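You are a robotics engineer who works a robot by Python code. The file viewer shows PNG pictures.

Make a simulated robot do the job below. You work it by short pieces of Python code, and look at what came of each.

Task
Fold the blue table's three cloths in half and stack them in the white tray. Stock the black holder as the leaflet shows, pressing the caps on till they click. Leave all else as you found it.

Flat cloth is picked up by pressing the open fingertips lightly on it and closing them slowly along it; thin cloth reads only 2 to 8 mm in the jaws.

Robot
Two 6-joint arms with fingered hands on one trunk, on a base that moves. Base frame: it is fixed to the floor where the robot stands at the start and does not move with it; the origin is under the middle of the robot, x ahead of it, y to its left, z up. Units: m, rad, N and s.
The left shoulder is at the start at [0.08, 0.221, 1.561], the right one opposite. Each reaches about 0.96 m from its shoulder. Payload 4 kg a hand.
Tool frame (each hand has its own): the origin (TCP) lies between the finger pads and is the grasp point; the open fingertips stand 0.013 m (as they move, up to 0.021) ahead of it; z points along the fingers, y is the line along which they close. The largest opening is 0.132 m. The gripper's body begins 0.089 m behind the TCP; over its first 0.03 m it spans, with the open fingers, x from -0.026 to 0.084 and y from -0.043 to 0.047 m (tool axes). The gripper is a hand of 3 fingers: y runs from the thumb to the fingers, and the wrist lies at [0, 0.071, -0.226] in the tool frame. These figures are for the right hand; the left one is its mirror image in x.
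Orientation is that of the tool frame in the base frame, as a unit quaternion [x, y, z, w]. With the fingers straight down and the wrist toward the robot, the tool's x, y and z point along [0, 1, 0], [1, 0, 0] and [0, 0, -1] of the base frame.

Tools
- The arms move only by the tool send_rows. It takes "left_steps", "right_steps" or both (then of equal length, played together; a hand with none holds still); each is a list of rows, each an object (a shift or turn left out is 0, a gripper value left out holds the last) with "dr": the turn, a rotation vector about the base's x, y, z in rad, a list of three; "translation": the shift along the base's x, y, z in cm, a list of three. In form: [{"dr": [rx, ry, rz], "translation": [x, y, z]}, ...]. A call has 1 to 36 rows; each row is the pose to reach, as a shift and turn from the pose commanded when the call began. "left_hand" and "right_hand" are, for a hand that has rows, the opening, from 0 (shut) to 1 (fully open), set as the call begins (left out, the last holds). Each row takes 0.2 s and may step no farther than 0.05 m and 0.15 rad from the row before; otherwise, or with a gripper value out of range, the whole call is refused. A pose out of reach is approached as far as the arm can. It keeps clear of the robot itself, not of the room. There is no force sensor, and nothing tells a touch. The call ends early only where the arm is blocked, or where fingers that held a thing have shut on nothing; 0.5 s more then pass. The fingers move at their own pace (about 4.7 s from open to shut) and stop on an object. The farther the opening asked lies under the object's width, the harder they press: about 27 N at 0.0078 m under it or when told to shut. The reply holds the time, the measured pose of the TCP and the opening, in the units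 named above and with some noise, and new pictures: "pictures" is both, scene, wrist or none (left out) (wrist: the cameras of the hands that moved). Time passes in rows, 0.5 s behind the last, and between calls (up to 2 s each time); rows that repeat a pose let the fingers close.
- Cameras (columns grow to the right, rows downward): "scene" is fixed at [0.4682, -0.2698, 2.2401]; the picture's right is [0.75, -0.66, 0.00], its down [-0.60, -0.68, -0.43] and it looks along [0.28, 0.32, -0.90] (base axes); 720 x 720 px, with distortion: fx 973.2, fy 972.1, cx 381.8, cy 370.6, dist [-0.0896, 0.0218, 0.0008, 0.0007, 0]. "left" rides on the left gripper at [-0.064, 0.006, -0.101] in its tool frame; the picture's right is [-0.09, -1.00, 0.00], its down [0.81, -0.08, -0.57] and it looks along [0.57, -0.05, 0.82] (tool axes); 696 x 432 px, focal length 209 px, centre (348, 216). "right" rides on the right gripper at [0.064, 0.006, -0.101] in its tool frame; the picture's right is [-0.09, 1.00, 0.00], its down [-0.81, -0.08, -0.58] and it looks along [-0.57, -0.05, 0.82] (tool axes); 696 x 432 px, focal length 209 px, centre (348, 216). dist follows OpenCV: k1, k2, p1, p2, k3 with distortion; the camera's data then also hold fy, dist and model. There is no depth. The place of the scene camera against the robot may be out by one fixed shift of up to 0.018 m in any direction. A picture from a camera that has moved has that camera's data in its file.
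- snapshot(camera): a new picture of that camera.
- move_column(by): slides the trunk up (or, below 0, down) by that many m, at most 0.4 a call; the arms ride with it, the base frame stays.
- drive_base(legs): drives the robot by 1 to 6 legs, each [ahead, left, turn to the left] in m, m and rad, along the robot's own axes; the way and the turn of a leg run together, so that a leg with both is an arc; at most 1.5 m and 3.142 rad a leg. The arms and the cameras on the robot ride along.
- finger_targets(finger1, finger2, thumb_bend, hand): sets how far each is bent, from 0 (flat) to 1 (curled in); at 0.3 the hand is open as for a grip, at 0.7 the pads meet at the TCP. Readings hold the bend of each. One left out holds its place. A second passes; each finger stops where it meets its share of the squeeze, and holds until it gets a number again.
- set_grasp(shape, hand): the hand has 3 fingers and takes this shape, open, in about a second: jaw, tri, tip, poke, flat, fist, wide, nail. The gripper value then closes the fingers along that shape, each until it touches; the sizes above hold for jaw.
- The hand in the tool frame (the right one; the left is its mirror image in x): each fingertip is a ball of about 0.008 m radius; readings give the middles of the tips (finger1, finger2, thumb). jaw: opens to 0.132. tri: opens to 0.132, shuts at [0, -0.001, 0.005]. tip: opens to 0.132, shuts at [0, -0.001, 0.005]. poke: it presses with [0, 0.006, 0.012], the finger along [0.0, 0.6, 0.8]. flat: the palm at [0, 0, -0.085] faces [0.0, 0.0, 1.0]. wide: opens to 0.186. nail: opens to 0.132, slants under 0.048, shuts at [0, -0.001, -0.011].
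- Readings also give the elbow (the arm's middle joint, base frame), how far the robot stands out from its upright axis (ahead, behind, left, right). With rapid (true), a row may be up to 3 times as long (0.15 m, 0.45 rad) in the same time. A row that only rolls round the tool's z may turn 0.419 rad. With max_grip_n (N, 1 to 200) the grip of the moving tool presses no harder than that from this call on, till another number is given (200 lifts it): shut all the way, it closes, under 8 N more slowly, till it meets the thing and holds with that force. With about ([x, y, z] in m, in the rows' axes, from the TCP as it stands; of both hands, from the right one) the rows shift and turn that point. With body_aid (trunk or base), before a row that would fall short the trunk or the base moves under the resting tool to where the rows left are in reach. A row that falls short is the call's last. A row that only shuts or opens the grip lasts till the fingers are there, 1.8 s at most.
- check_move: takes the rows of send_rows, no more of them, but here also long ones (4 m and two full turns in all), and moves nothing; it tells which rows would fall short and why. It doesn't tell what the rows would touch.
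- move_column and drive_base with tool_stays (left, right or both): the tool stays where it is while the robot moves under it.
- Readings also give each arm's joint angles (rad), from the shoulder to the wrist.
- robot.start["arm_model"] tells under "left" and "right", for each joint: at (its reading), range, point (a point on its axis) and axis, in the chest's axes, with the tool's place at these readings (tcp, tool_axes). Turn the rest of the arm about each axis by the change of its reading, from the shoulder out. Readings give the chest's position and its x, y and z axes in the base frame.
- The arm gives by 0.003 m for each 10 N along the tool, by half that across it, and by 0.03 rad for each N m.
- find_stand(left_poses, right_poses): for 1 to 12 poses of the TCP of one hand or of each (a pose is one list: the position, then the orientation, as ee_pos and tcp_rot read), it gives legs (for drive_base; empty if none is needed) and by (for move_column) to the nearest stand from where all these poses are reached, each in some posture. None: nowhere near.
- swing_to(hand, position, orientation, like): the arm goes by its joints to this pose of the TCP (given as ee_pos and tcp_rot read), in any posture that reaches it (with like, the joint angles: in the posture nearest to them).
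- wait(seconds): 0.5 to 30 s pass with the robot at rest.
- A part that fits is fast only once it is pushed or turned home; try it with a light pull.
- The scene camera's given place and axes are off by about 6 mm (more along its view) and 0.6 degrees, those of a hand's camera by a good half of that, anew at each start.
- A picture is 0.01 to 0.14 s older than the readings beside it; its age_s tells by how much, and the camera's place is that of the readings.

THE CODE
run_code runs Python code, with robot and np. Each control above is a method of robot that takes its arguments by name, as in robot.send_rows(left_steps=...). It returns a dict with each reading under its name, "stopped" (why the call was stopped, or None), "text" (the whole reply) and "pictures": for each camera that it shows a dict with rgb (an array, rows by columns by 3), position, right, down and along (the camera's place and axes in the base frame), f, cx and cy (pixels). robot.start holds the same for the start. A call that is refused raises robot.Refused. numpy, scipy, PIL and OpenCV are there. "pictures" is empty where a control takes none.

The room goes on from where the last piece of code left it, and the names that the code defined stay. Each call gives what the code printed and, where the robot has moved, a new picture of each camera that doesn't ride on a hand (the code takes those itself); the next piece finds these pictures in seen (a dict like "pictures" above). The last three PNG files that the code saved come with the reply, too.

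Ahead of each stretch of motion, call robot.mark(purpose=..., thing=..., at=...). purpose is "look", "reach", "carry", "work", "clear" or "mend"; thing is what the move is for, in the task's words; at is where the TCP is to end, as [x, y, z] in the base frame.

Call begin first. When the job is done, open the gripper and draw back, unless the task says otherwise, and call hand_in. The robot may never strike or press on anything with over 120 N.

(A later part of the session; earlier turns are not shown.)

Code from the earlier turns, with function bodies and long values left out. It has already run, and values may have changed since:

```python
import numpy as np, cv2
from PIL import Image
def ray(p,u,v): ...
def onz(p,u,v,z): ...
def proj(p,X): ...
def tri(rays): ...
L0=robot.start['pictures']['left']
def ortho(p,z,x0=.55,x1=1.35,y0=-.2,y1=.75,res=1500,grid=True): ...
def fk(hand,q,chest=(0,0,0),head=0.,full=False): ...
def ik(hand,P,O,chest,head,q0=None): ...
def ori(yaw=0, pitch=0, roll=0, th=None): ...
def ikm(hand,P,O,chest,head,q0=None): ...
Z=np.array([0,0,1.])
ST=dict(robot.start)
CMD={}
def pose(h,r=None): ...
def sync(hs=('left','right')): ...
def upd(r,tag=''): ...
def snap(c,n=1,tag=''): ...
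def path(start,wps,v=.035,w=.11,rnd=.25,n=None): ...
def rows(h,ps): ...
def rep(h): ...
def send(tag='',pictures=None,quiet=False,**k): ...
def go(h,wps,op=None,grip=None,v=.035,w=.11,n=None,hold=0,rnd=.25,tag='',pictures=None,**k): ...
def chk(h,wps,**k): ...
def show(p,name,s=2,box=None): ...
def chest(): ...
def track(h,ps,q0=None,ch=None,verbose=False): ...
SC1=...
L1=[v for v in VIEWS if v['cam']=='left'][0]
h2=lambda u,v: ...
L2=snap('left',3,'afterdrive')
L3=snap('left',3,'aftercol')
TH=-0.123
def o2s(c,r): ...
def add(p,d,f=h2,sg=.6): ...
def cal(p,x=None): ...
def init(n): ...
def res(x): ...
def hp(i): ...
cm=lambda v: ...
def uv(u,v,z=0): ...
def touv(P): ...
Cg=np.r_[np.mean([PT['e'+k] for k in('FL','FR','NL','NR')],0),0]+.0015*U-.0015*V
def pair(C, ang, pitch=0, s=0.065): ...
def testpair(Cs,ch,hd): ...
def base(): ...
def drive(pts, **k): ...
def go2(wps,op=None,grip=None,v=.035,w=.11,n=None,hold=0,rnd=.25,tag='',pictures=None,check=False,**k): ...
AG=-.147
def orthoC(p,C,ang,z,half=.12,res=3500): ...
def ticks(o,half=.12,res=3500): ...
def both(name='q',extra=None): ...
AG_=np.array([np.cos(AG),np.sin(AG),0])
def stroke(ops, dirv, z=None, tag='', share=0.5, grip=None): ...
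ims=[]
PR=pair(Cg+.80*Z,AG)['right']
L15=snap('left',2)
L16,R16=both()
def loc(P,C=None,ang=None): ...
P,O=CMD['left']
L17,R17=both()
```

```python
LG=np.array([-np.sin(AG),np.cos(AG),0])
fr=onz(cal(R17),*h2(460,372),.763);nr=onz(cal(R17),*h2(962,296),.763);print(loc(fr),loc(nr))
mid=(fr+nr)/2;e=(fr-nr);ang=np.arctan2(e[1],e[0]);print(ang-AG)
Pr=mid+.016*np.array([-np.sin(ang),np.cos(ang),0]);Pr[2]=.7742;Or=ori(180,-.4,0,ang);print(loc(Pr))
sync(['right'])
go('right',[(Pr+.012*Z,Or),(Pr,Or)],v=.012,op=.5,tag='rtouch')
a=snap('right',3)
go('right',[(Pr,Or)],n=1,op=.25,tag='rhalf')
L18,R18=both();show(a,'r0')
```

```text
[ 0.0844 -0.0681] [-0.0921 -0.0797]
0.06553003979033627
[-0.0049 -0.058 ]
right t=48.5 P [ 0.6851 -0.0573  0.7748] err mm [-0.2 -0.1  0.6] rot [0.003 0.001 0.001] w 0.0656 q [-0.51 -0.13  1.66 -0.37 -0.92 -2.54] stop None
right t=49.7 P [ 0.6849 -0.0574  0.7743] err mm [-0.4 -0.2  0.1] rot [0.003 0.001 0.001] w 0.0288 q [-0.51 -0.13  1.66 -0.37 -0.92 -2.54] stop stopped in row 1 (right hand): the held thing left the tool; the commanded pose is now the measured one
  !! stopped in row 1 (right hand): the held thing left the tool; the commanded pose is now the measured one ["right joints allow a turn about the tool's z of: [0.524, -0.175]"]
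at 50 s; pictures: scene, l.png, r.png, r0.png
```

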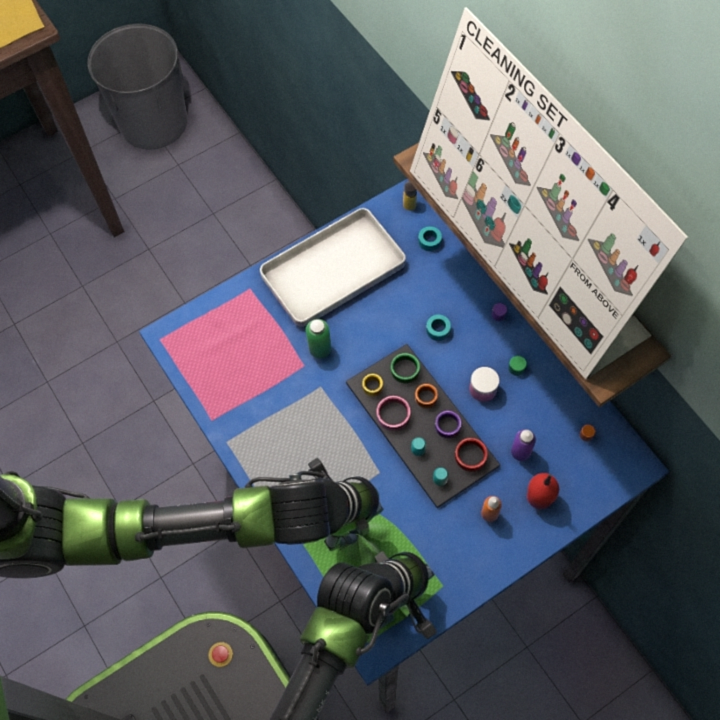

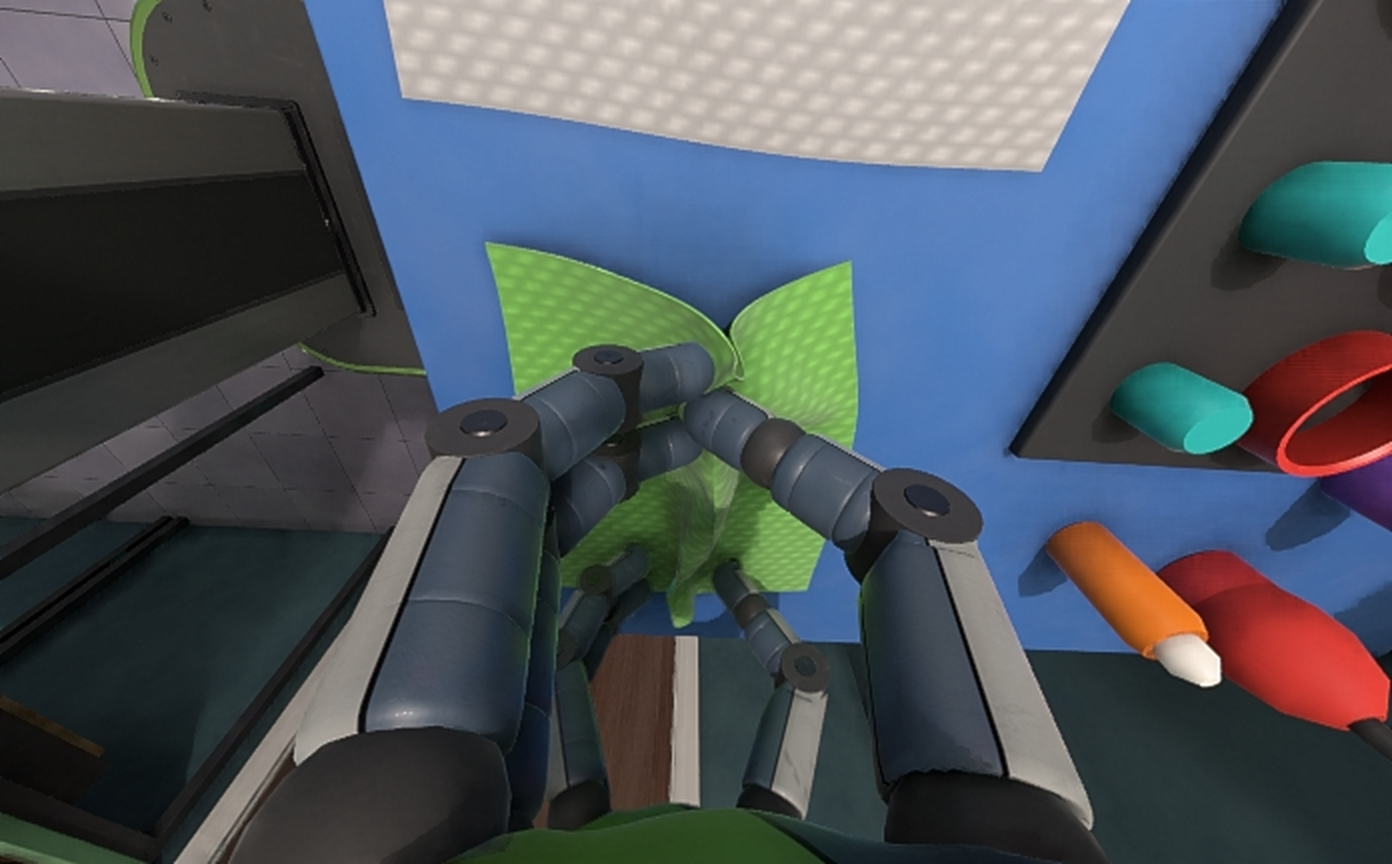

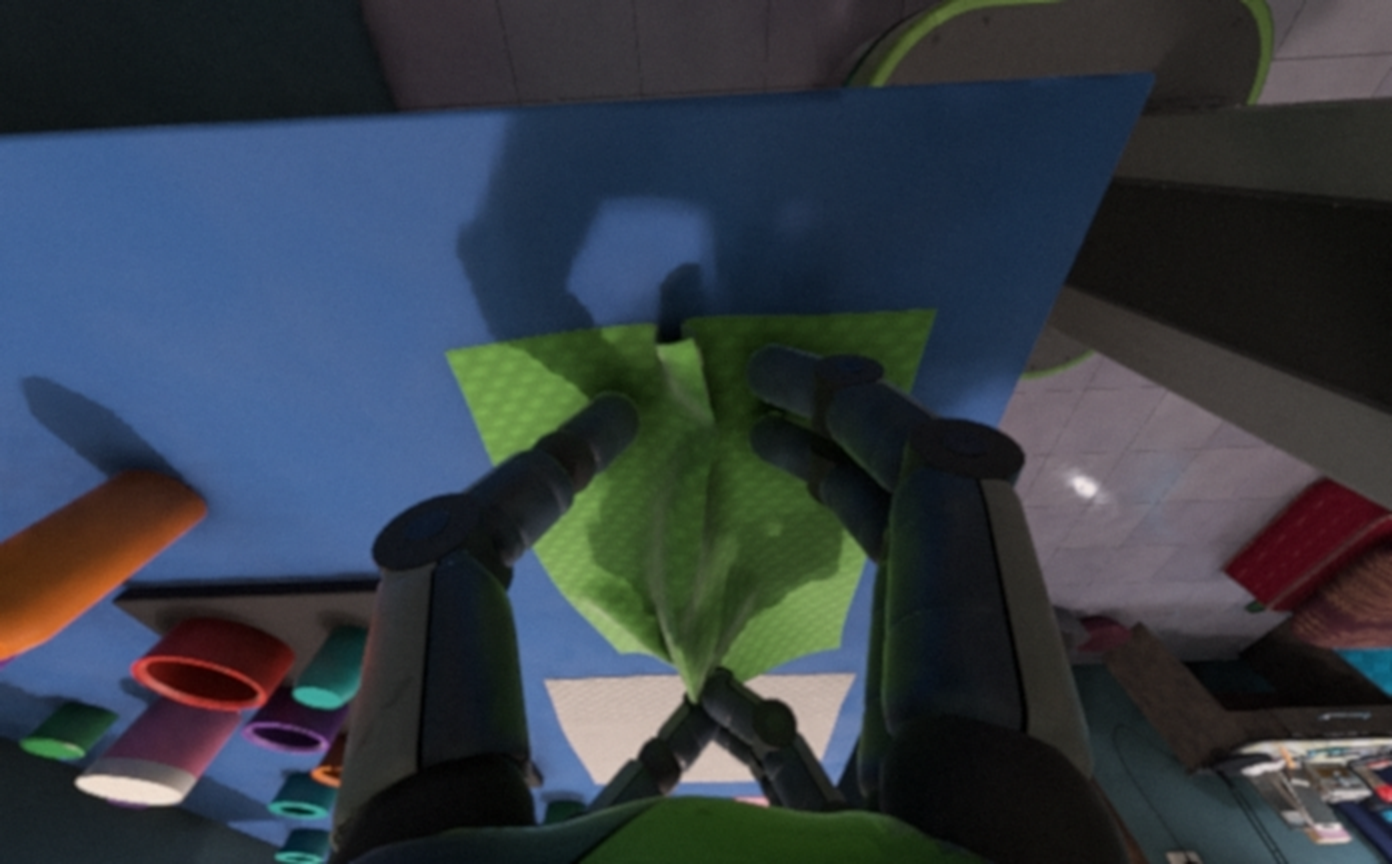

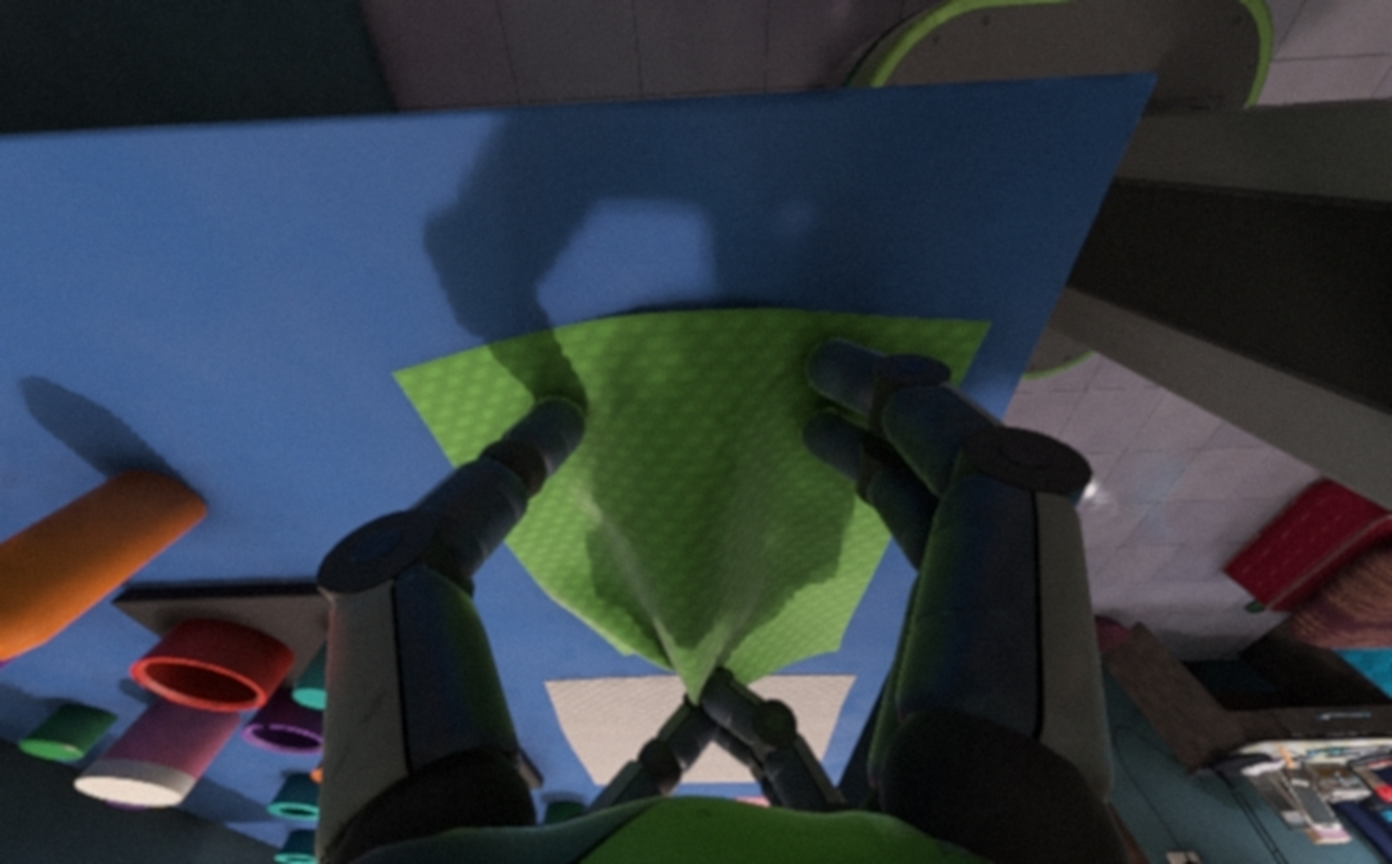

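```python
sync(['right'])
P,O=CMD['right'];PL,OL=CMD['left']
tl=PL-.022*Z-.008*AG_+.004*LG
r=send('rshut',right=[(P-.0005*Z,O)]*6,right_hand=0,left=path(CMD['left'],[(tl,OL)],n=6))
robot.mark(purpose='mend',thing='green cloth',at=[*tl[:2],.774])
go('left',[(tl+.004*Z,OL)],n=3,op=.56,hold=9,tag='lopen')
L19,R19=both()
Image.fromarray(np.hstack([ticks(orthoC(cal(L19),Cg,AG,.763)),ticks(orthoC(cal(R19),Cg,AG,.763))])).save('cmp2.png')
print(ST['right_width'],ST['right_bend'],loc(ST['left_ee_pos']),loc(ST['right_ee_pos']))
```

```text
left t=52.5 P [0.6938 0.0669 0.7828] err mm [ 0.8 -0.7  0.5] rot [ 0.001 -0.002 -0.   ] w 0.0076 q [-0.5  -0.16  1.71 -0.38 -0.94 -2.54] stop None
right t=52.5 P [ 0.6849 -0.0574  0.774 ] err mm [0.  0.  0.2] rot [-0.001 -0.001  0.   ] w 0.0024 q [-0.51 -0.13  1.65 -0.37 -0.92 -2.54] stop None
left t=55.7 P [0.6944 0.0673 0.7864] err mm [ 1.4 -0.3  0.1] rot [ 0.001 -0.002 -0.   ] w 0.074 q [-0.5  -0.16  1.72 -0.37 -0.95 -2.55] stop None
0.0024 [0.72, 0.72, 0.74] [-0.0142  0.0666] [-0.0051 -0.0582]
at 56 s; pictures: scene, l.png, r.png, cmp2.png
```

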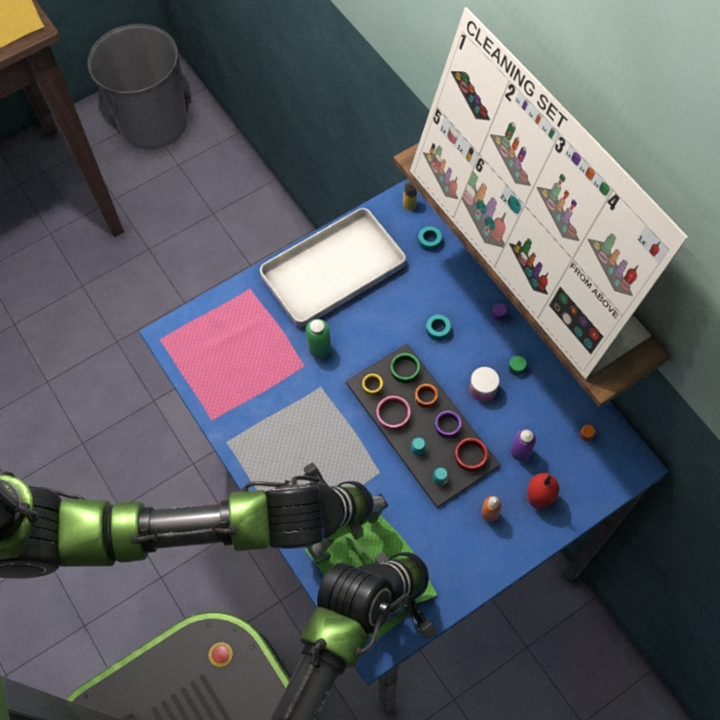

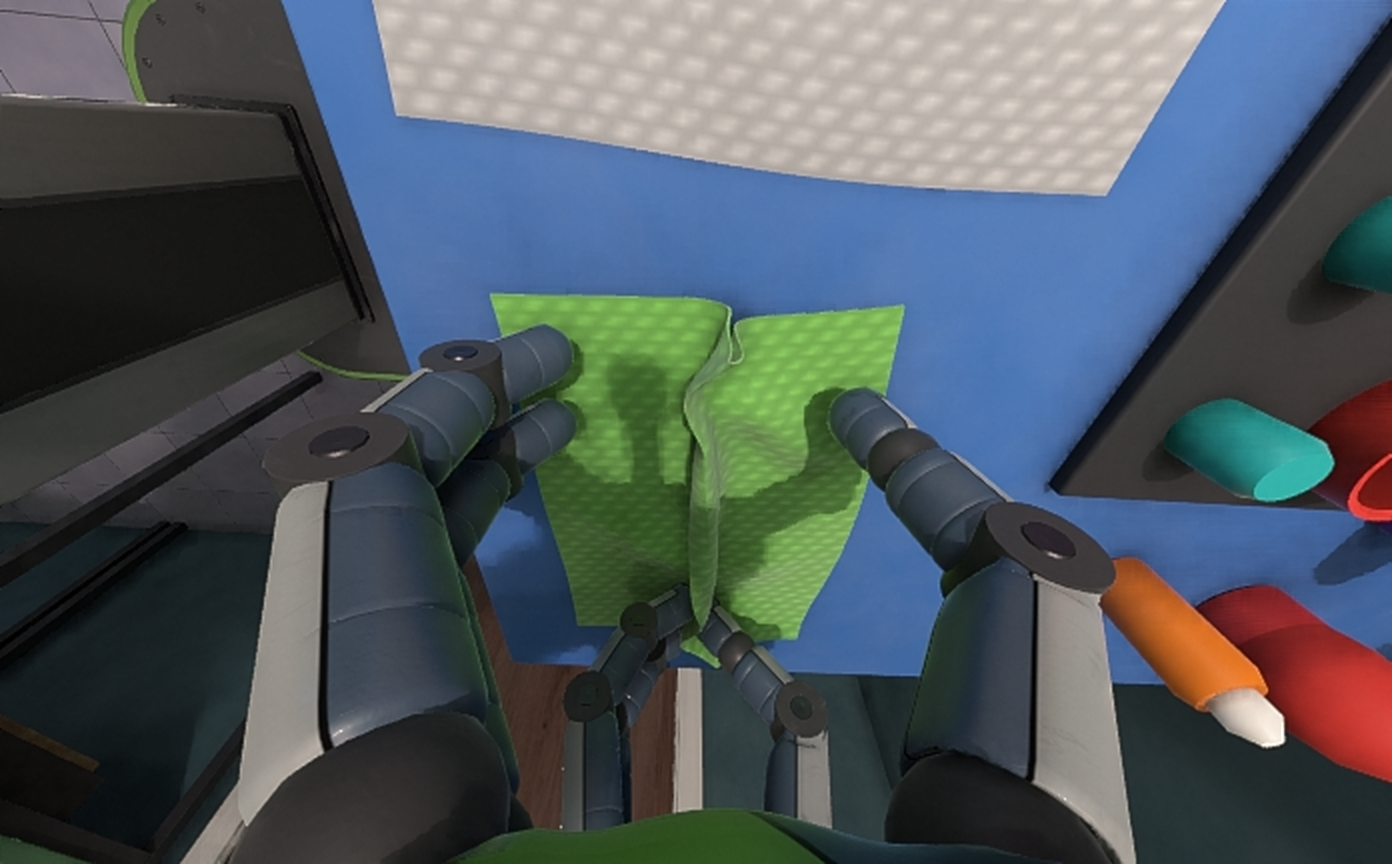

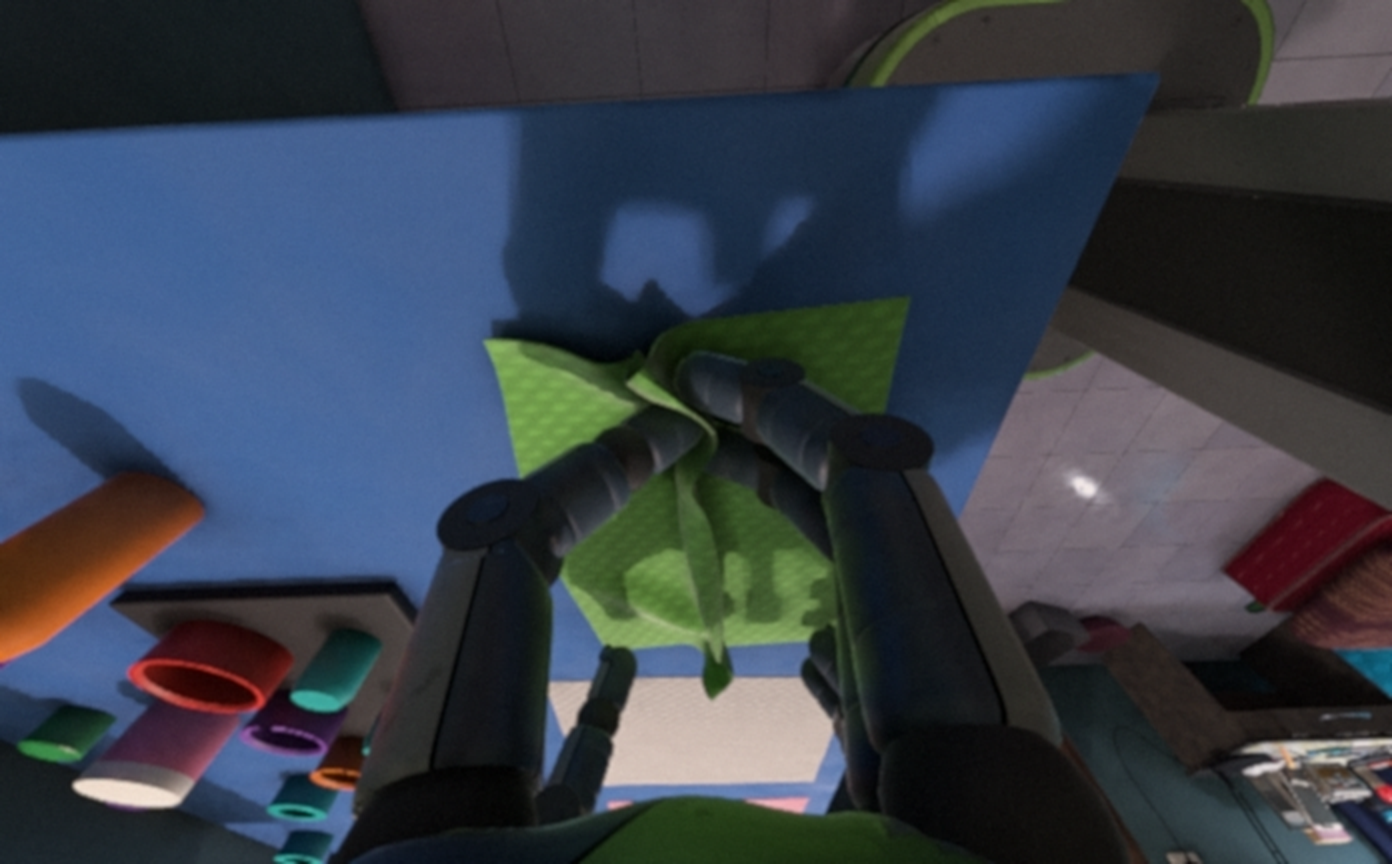

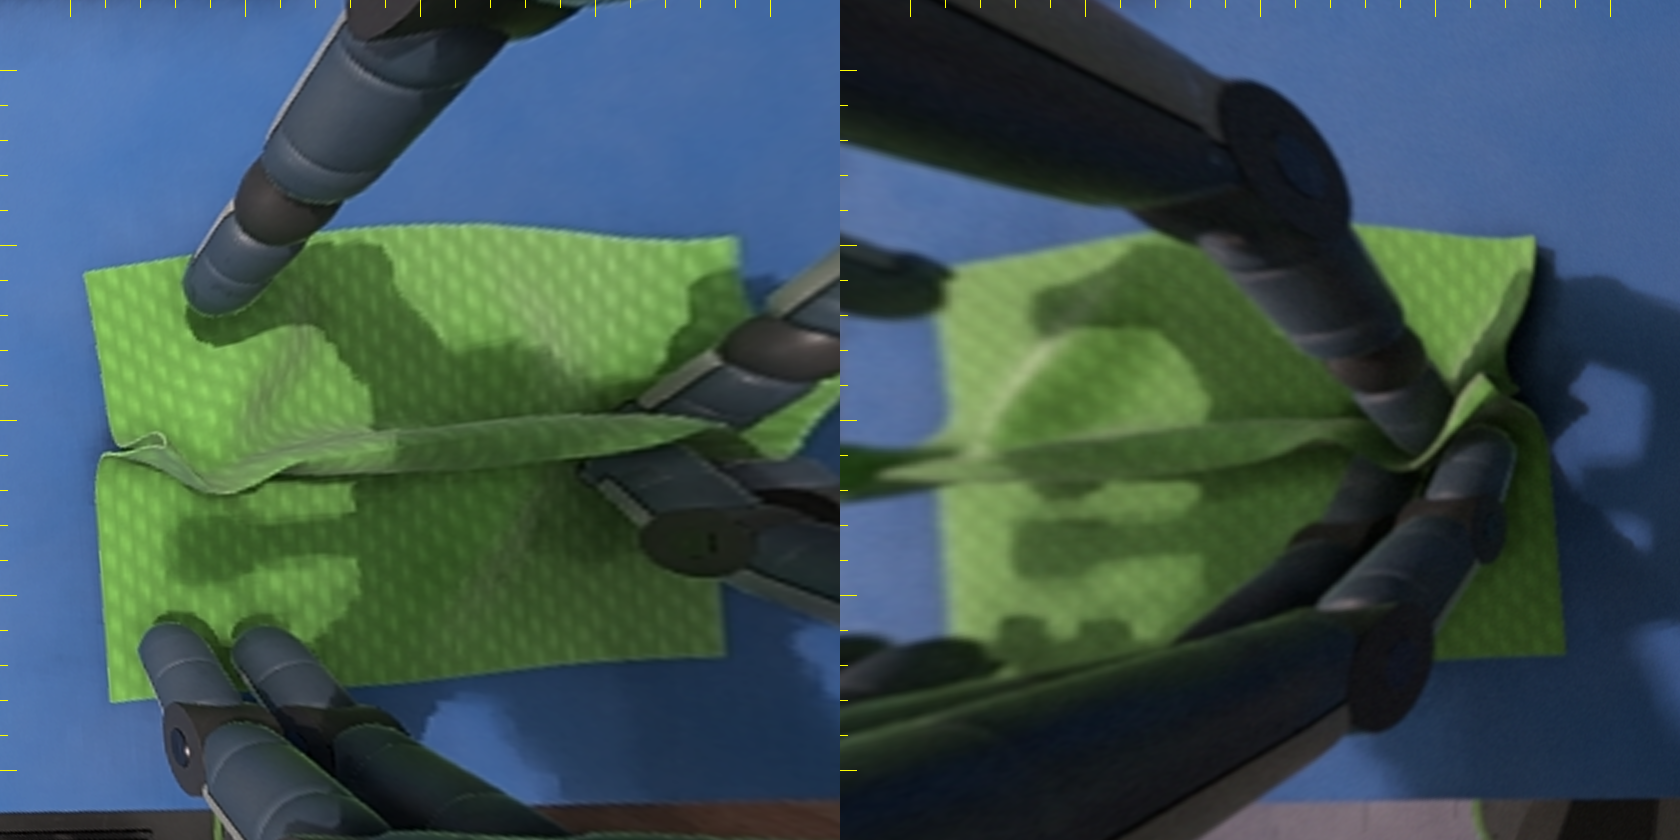

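```python
sync(['left'])
Pl=Cg-.0175*AG_+.064*LG+.7742*Z;Ol=ori(180,0,0,AG+.07)
go('left',[(Pl+.009*Z,Ol)],n=3,op=.215,hold=5,tag='lnarrow',quiet=True)
go('left',[(Pl,Ol)],n=2,tag='ltouch')
a=snap('left',2)
go('left',[(Pl-.0003*Z,Ol)],n=1,op=0,hold=1,tag='lshut')
if ST['stopped']: sync(['left'])
L20,R20=both()
Image.fromarray(np.hstack([ticks(orthoC(cal(a),Cg,AG,.763)),ticks(orthoC(cal(L20),Cg,AG,.763))])).save('cmp2.png')
print(ST['left_width'],ST['left_bend'],loc(ST['left_ee_pos']),loc(ST['right_ee_pos']))
```

```text
left t=58.3 P [0.6909 0.0647 0.7747] err mm [ 0.2 -0.6  0.5] rot [ 0.     0.003 -0.004] w 0.0288 q [-0.52 -0.16  1.68 -0.44 -0.96 -2.43] stop None
left t=60.6 P [0.6908 0.0652 0.7749] err mm [ 0.1 -0.1  1. ] rot [ 0.     0.003 -0.004] w 0.0 q [-0.52 -0.16  1.68 -0.43 -0.95 -2.43] stop None
0.0 [0.71, 0.71, 0.7] [-0.0174  0.0639] [-0.0052 -0.0582]
at 61 s; pictures: scene, l.png, r.png, cmp2.png
```

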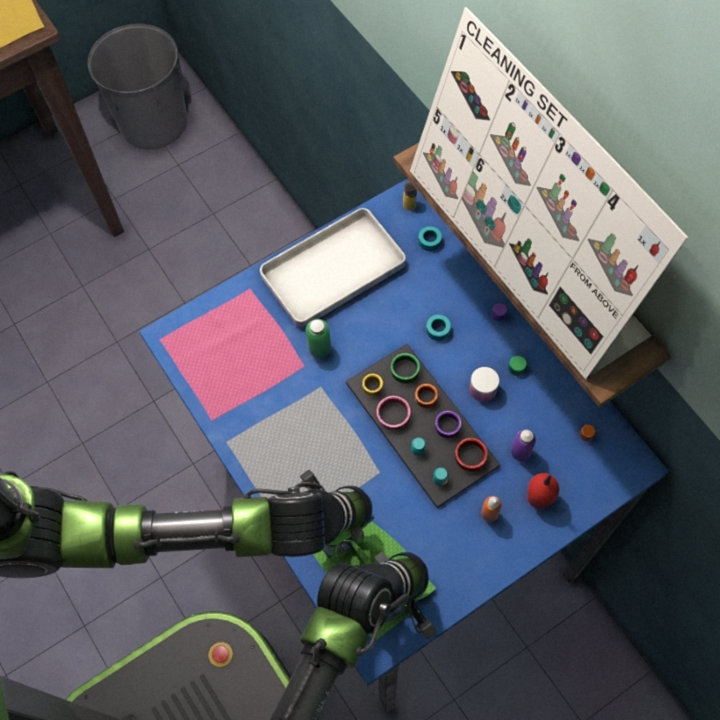

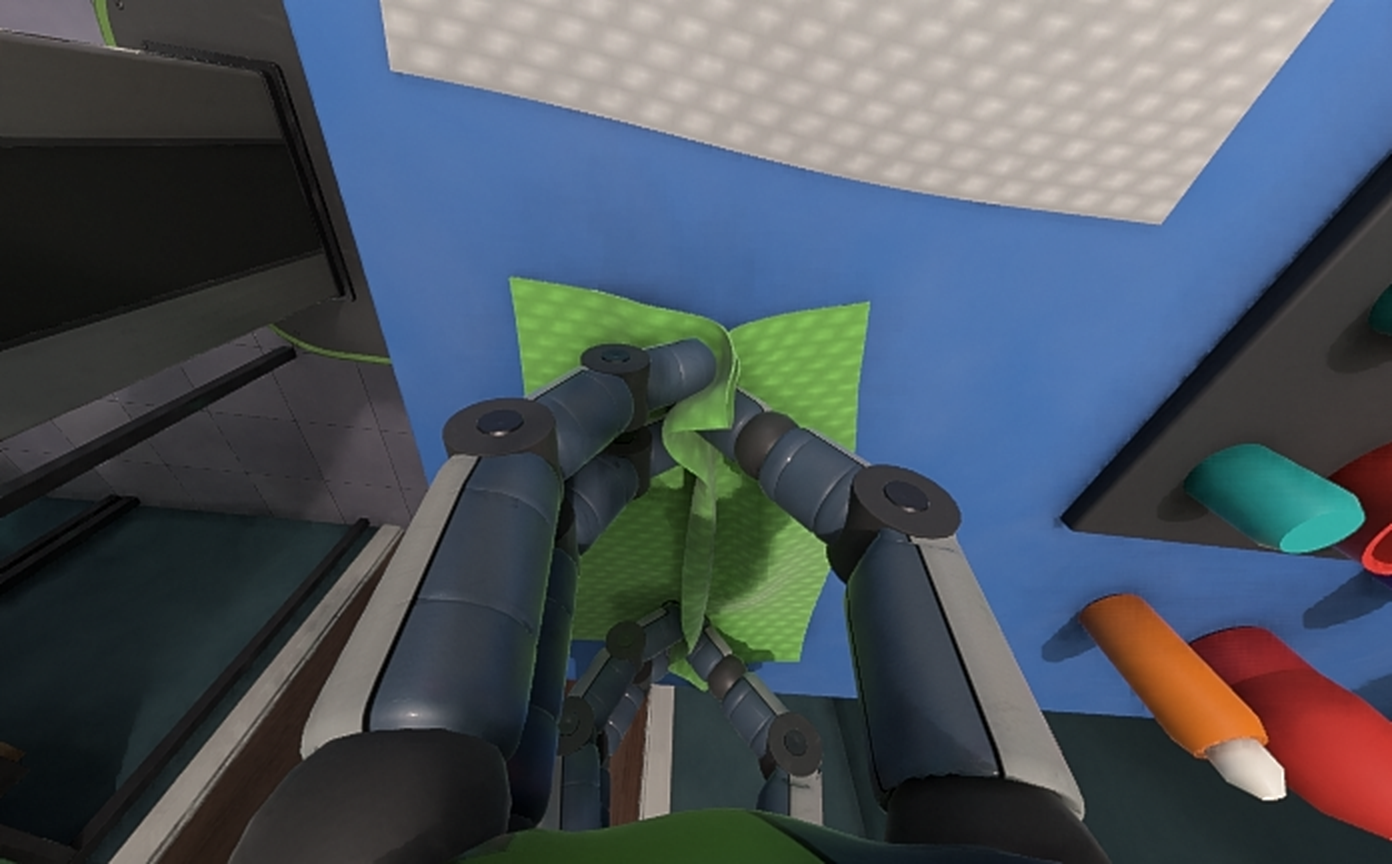

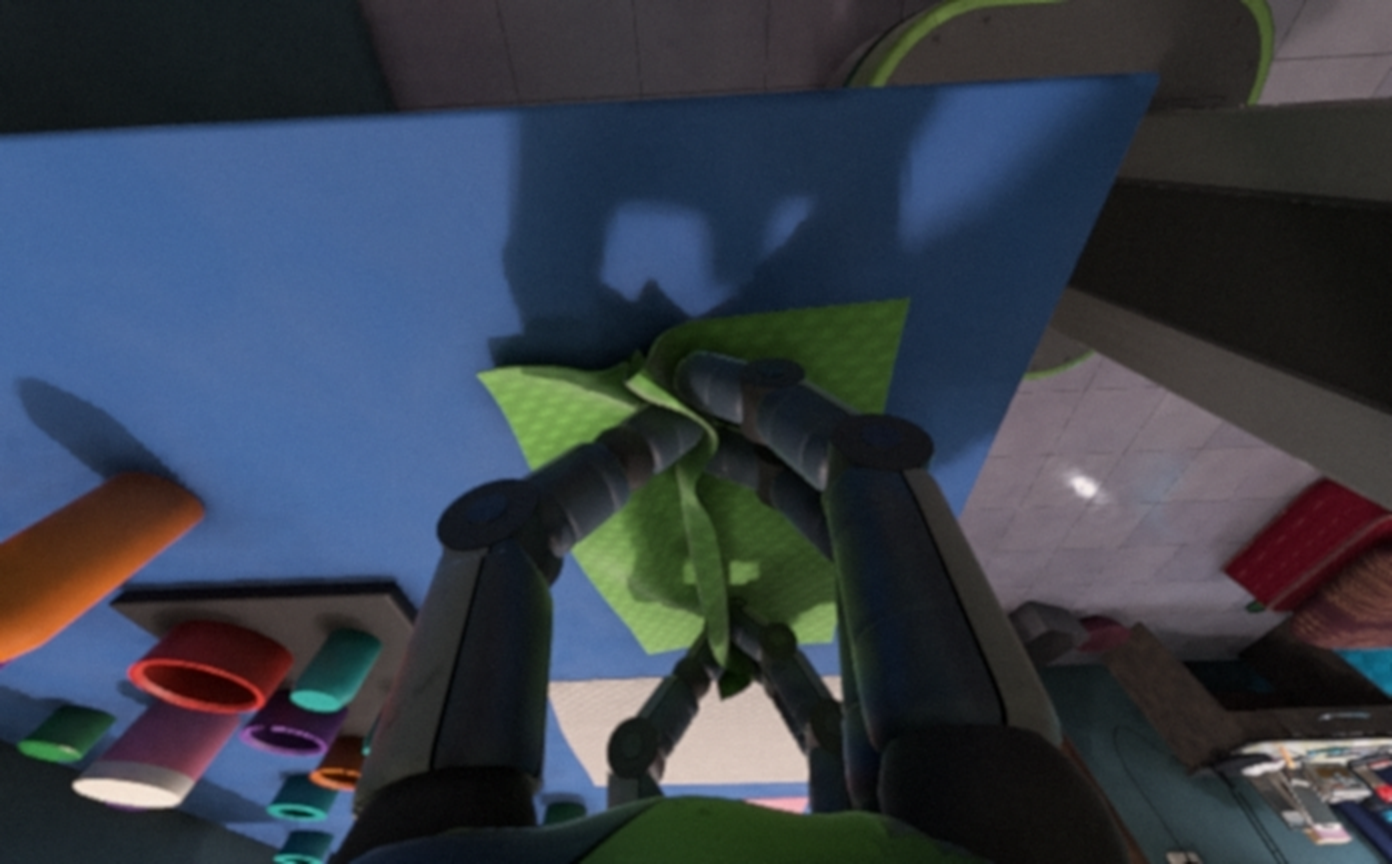

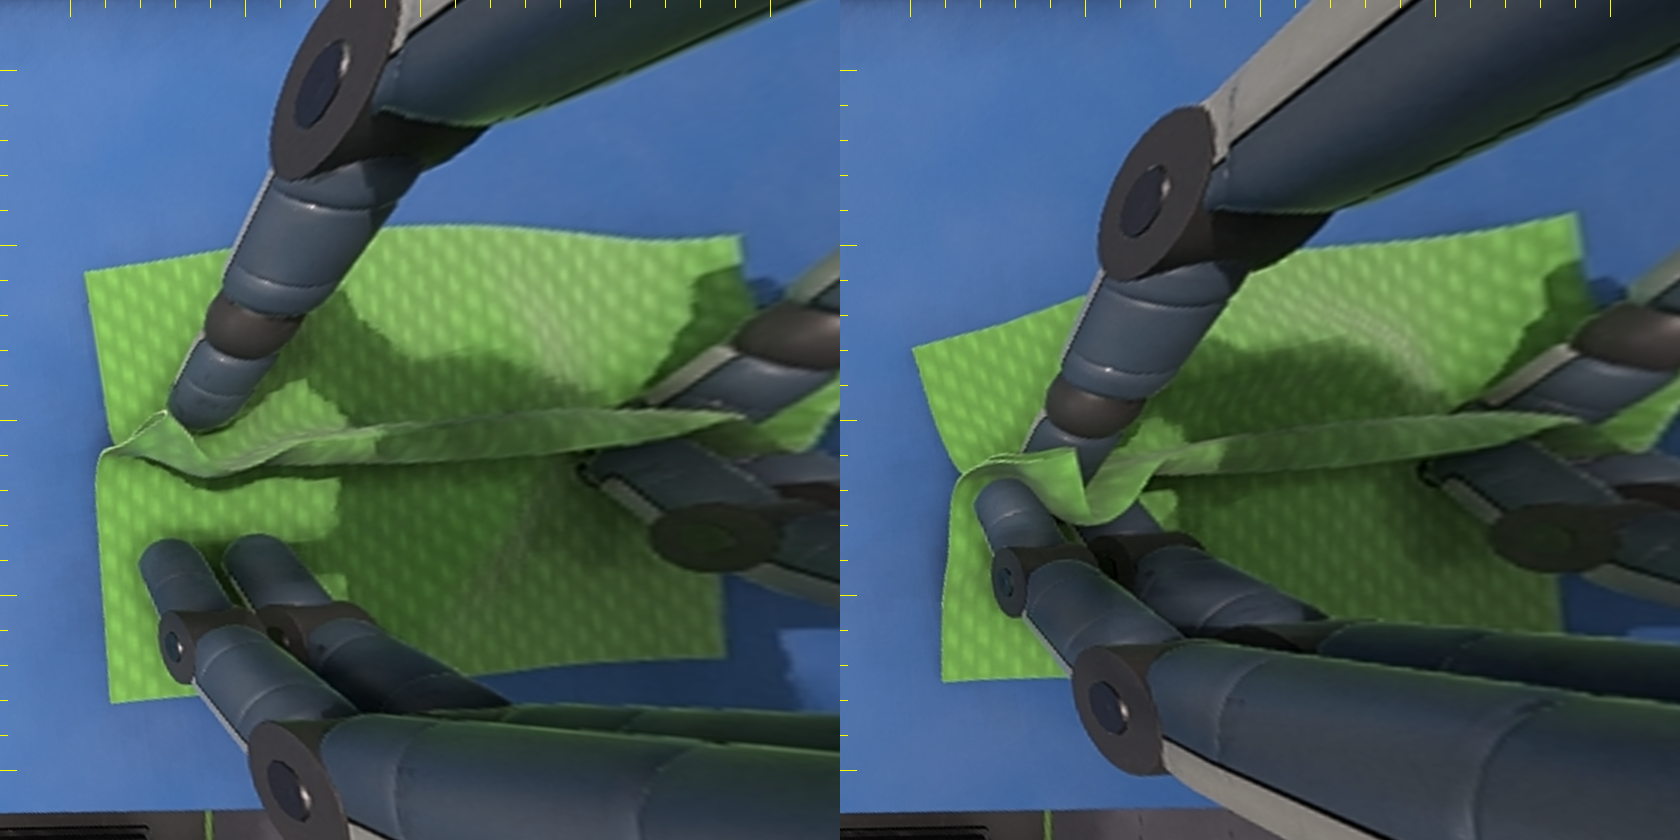

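```python
sync()
robot.mark(purpose='work',thing='green cloth',at=[.69,0,.90])
Pl,Pr=CMD['left'][0],CMD['right'][0];Cm=(Pl+Pr)/2;sep=np.linalg.norm((Pl-Pr)[:2]);print(sep)
def pr2(C,ang,pitch=0,s=None,dz=0):
    d=pair(C,ang,pitch,s);O=d['left'][1]
    d['left']=(d['left'][0]+dz/2*O[:,2],O);d['right']=(d['right'][0]-dz/2*O[:,2],O);return d
Cm[2]=.90
go2([pr2(Cm,TH,0,sep/2,.004)],v=.022,tag='glift')
L21,R21=both()
print(ST['left_width'],ST['right_width'])
```

```text
0.12273711745026439
left t=62.7 P [0.6956 0.0645 0.8968] err mm [ 0.2 -0.3 -1.2] rot [-0.003  0.     0.01 ] w 0.0 q [-0.51 -0.14  2.03 -0.34 -1.27 -2.62] stop None
right t=62.7 P [ 0.6805 -0.0572  0.9024] err mm [ 0.1 -0.2  0.4] rot [ 0.003 -0.     0.001] w 0.0024 q [-0.53 -0.13  2.03 -0.34 -1.28 -2.62] stop None
0.0 0.0024
at 63 s; pictures: scene, l.png, r.png
```

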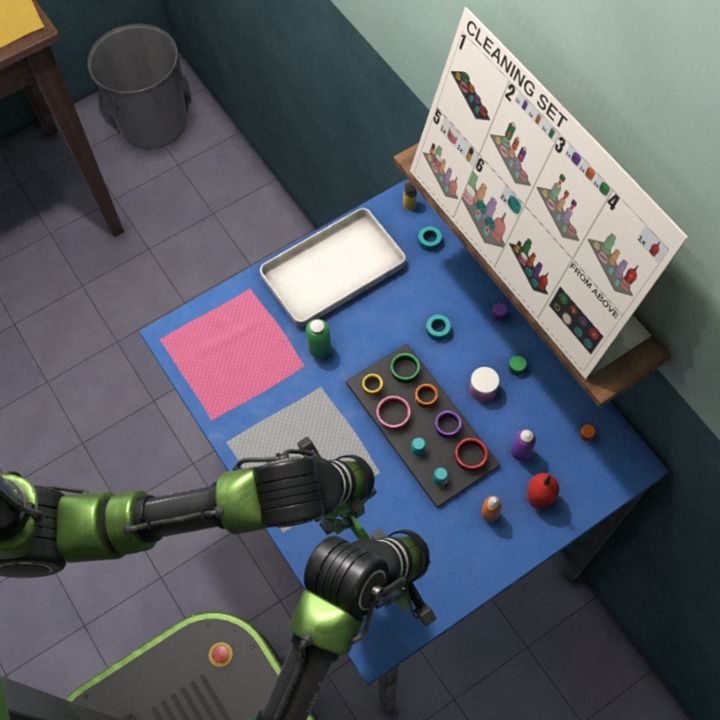

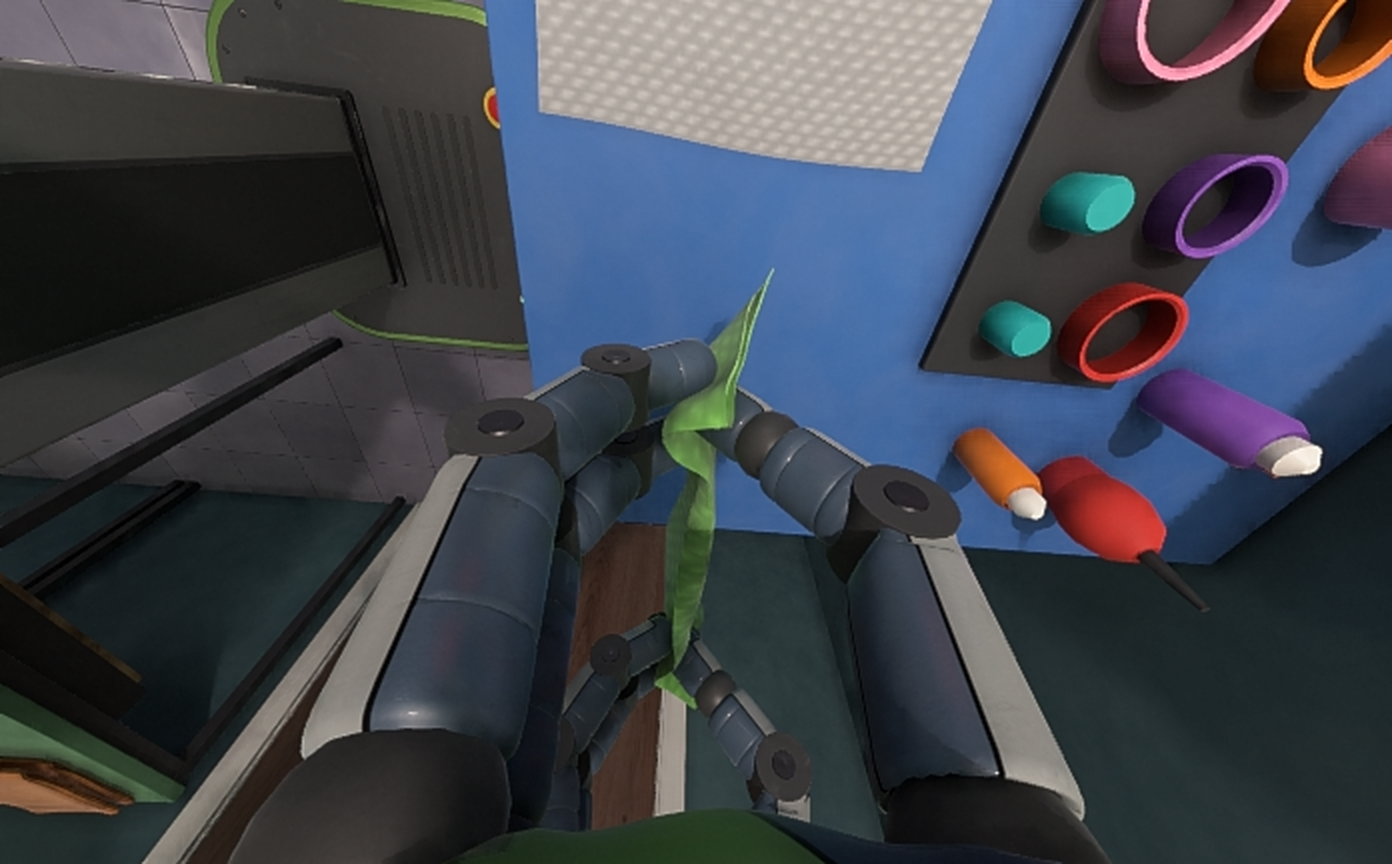

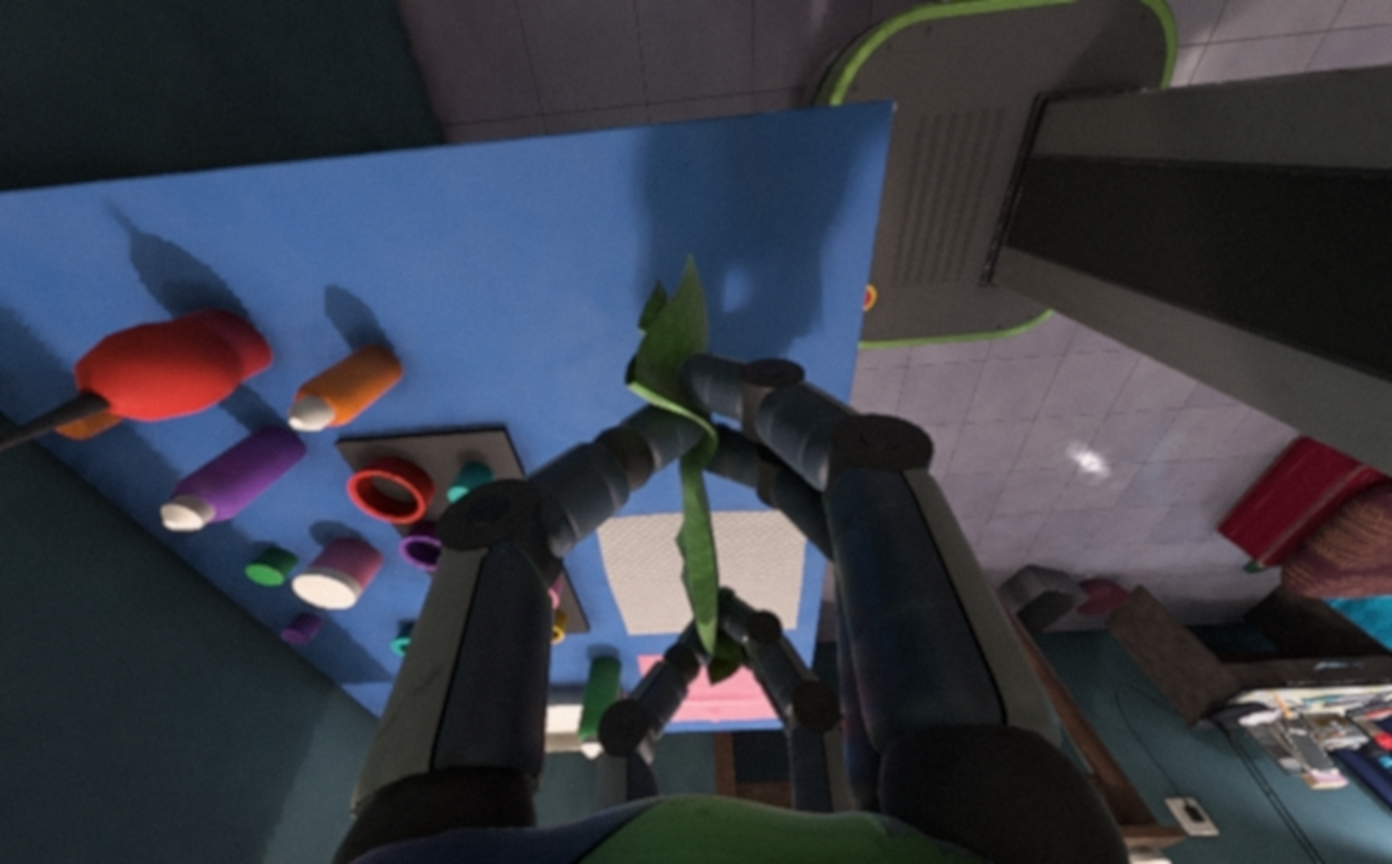

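```python
print('desk legs',touv(onz(cal(SC1),117,233,0)),touv(onz(cal(L0),*h2(856,541),0)),touv(onz(cal(L1),*h2(1055,243),0)),'bin',touv(onz(cal(SC1),150,146,0)),'chair',touv(onz(cal(L0),*h2(1165,458),0)),touv(onz(cal(L0),*h2(1080,535),0)))
print('wall',touv(onz(cal(SC1),300,205,0)),touv(onz(cal(L3),*h2(1000,260),0)))
Ct=uv(.927,.573)
for zz in(.785,.79):
    pass
ims=[ticks(orthoC(cal(p),Ct,TH,.789,.14,2000),.14,2000) for p in(SC1,L2,L3)]
ims2=[ticks(orthoC(cal(p),Ct,TH,.762,.14,2000),.14,2000) for p in(SC1,L2,L3)]
Image.fromarray(np.vstack([np.hstack(ims),np.hstack(ims2)])).save('tray.png')
```

```text
desk legs [0.717  1.3877] [-0.2851  1.4115] [0.7244 1.4033] bin [0.9314 1.5937] chair [-1.087   0.8347] [-1.0851  1.2076]
wall [1.174  1.1774] [1.1762 1.3306]
at 63 s; pictures: tray.png
```

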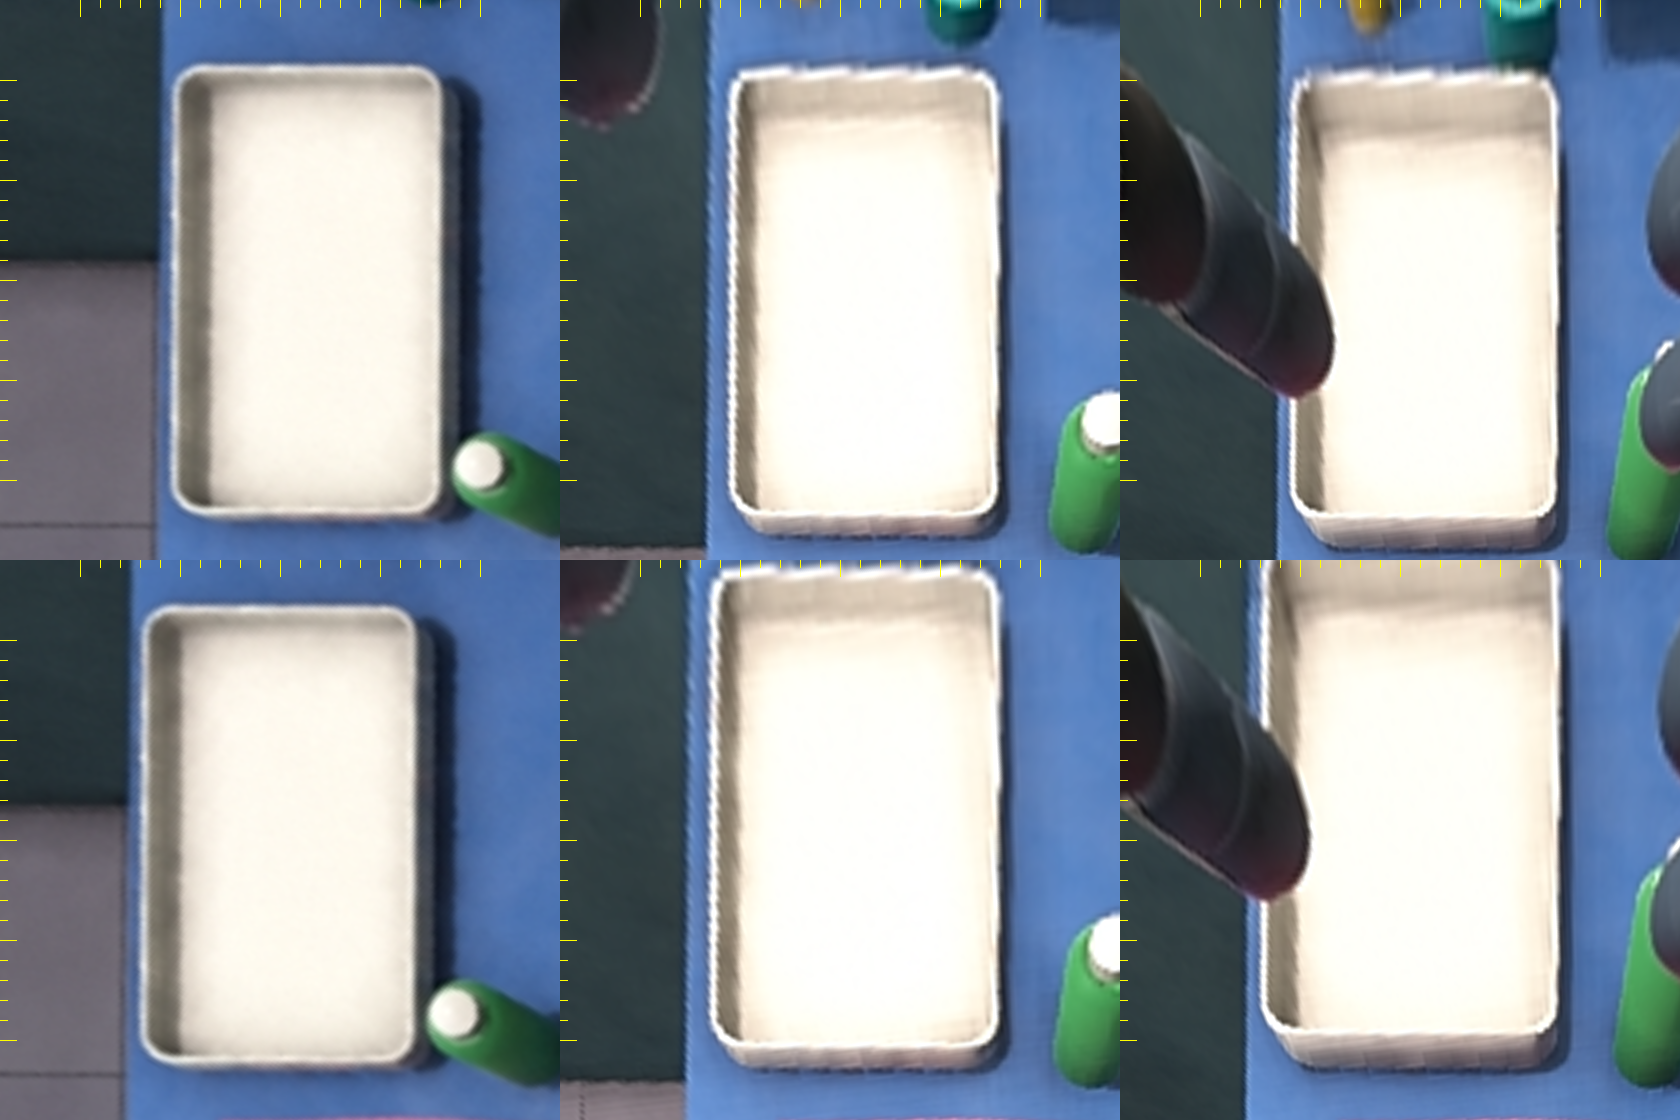

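```python
print('desk top corner',touv(onz(cal(SC1),57,28,.76)),touv(onz(cal(SC1),57,28,.85)),tri([ray(cal(SC1),57,28),ray(cal(L1),*h2(1193,487))]))
Ct=uv(.921,.560)
AS=TH-np.pi/2
robot.mark(purpose='carry',thing='green cloth',at=[*uv(.921,.575)[:2],.79])
drive([(uv(.27,.99),AS),(uv(.835,.985),AS)])
L22,R22=both()
print(touv(ST['left_ee_pos']),touv(ST['right_ee_pos']),ST['left_width'],ST['right_width'],ST['stands out'])
```

```text
desk top corner [0.7753 1.3594] [0.7593 1.2642] (array([0.939 , 1.2542, 0.7567]), [0.0031163192812431236, 0.003116319281243165])
legs [[-0.697, 0.725, -1.57], [0.005, 0.565, 0.0]] -> [0.8066 1.0055] -1.675490062616871 t 71.3 None
[0.8782 0.576 ] [0.7561 0.5735] 0.0 0.002 [0.49, 0.29, 0.32, 0.32]
at 71 s; pictures: scene, l.png, r.png
```

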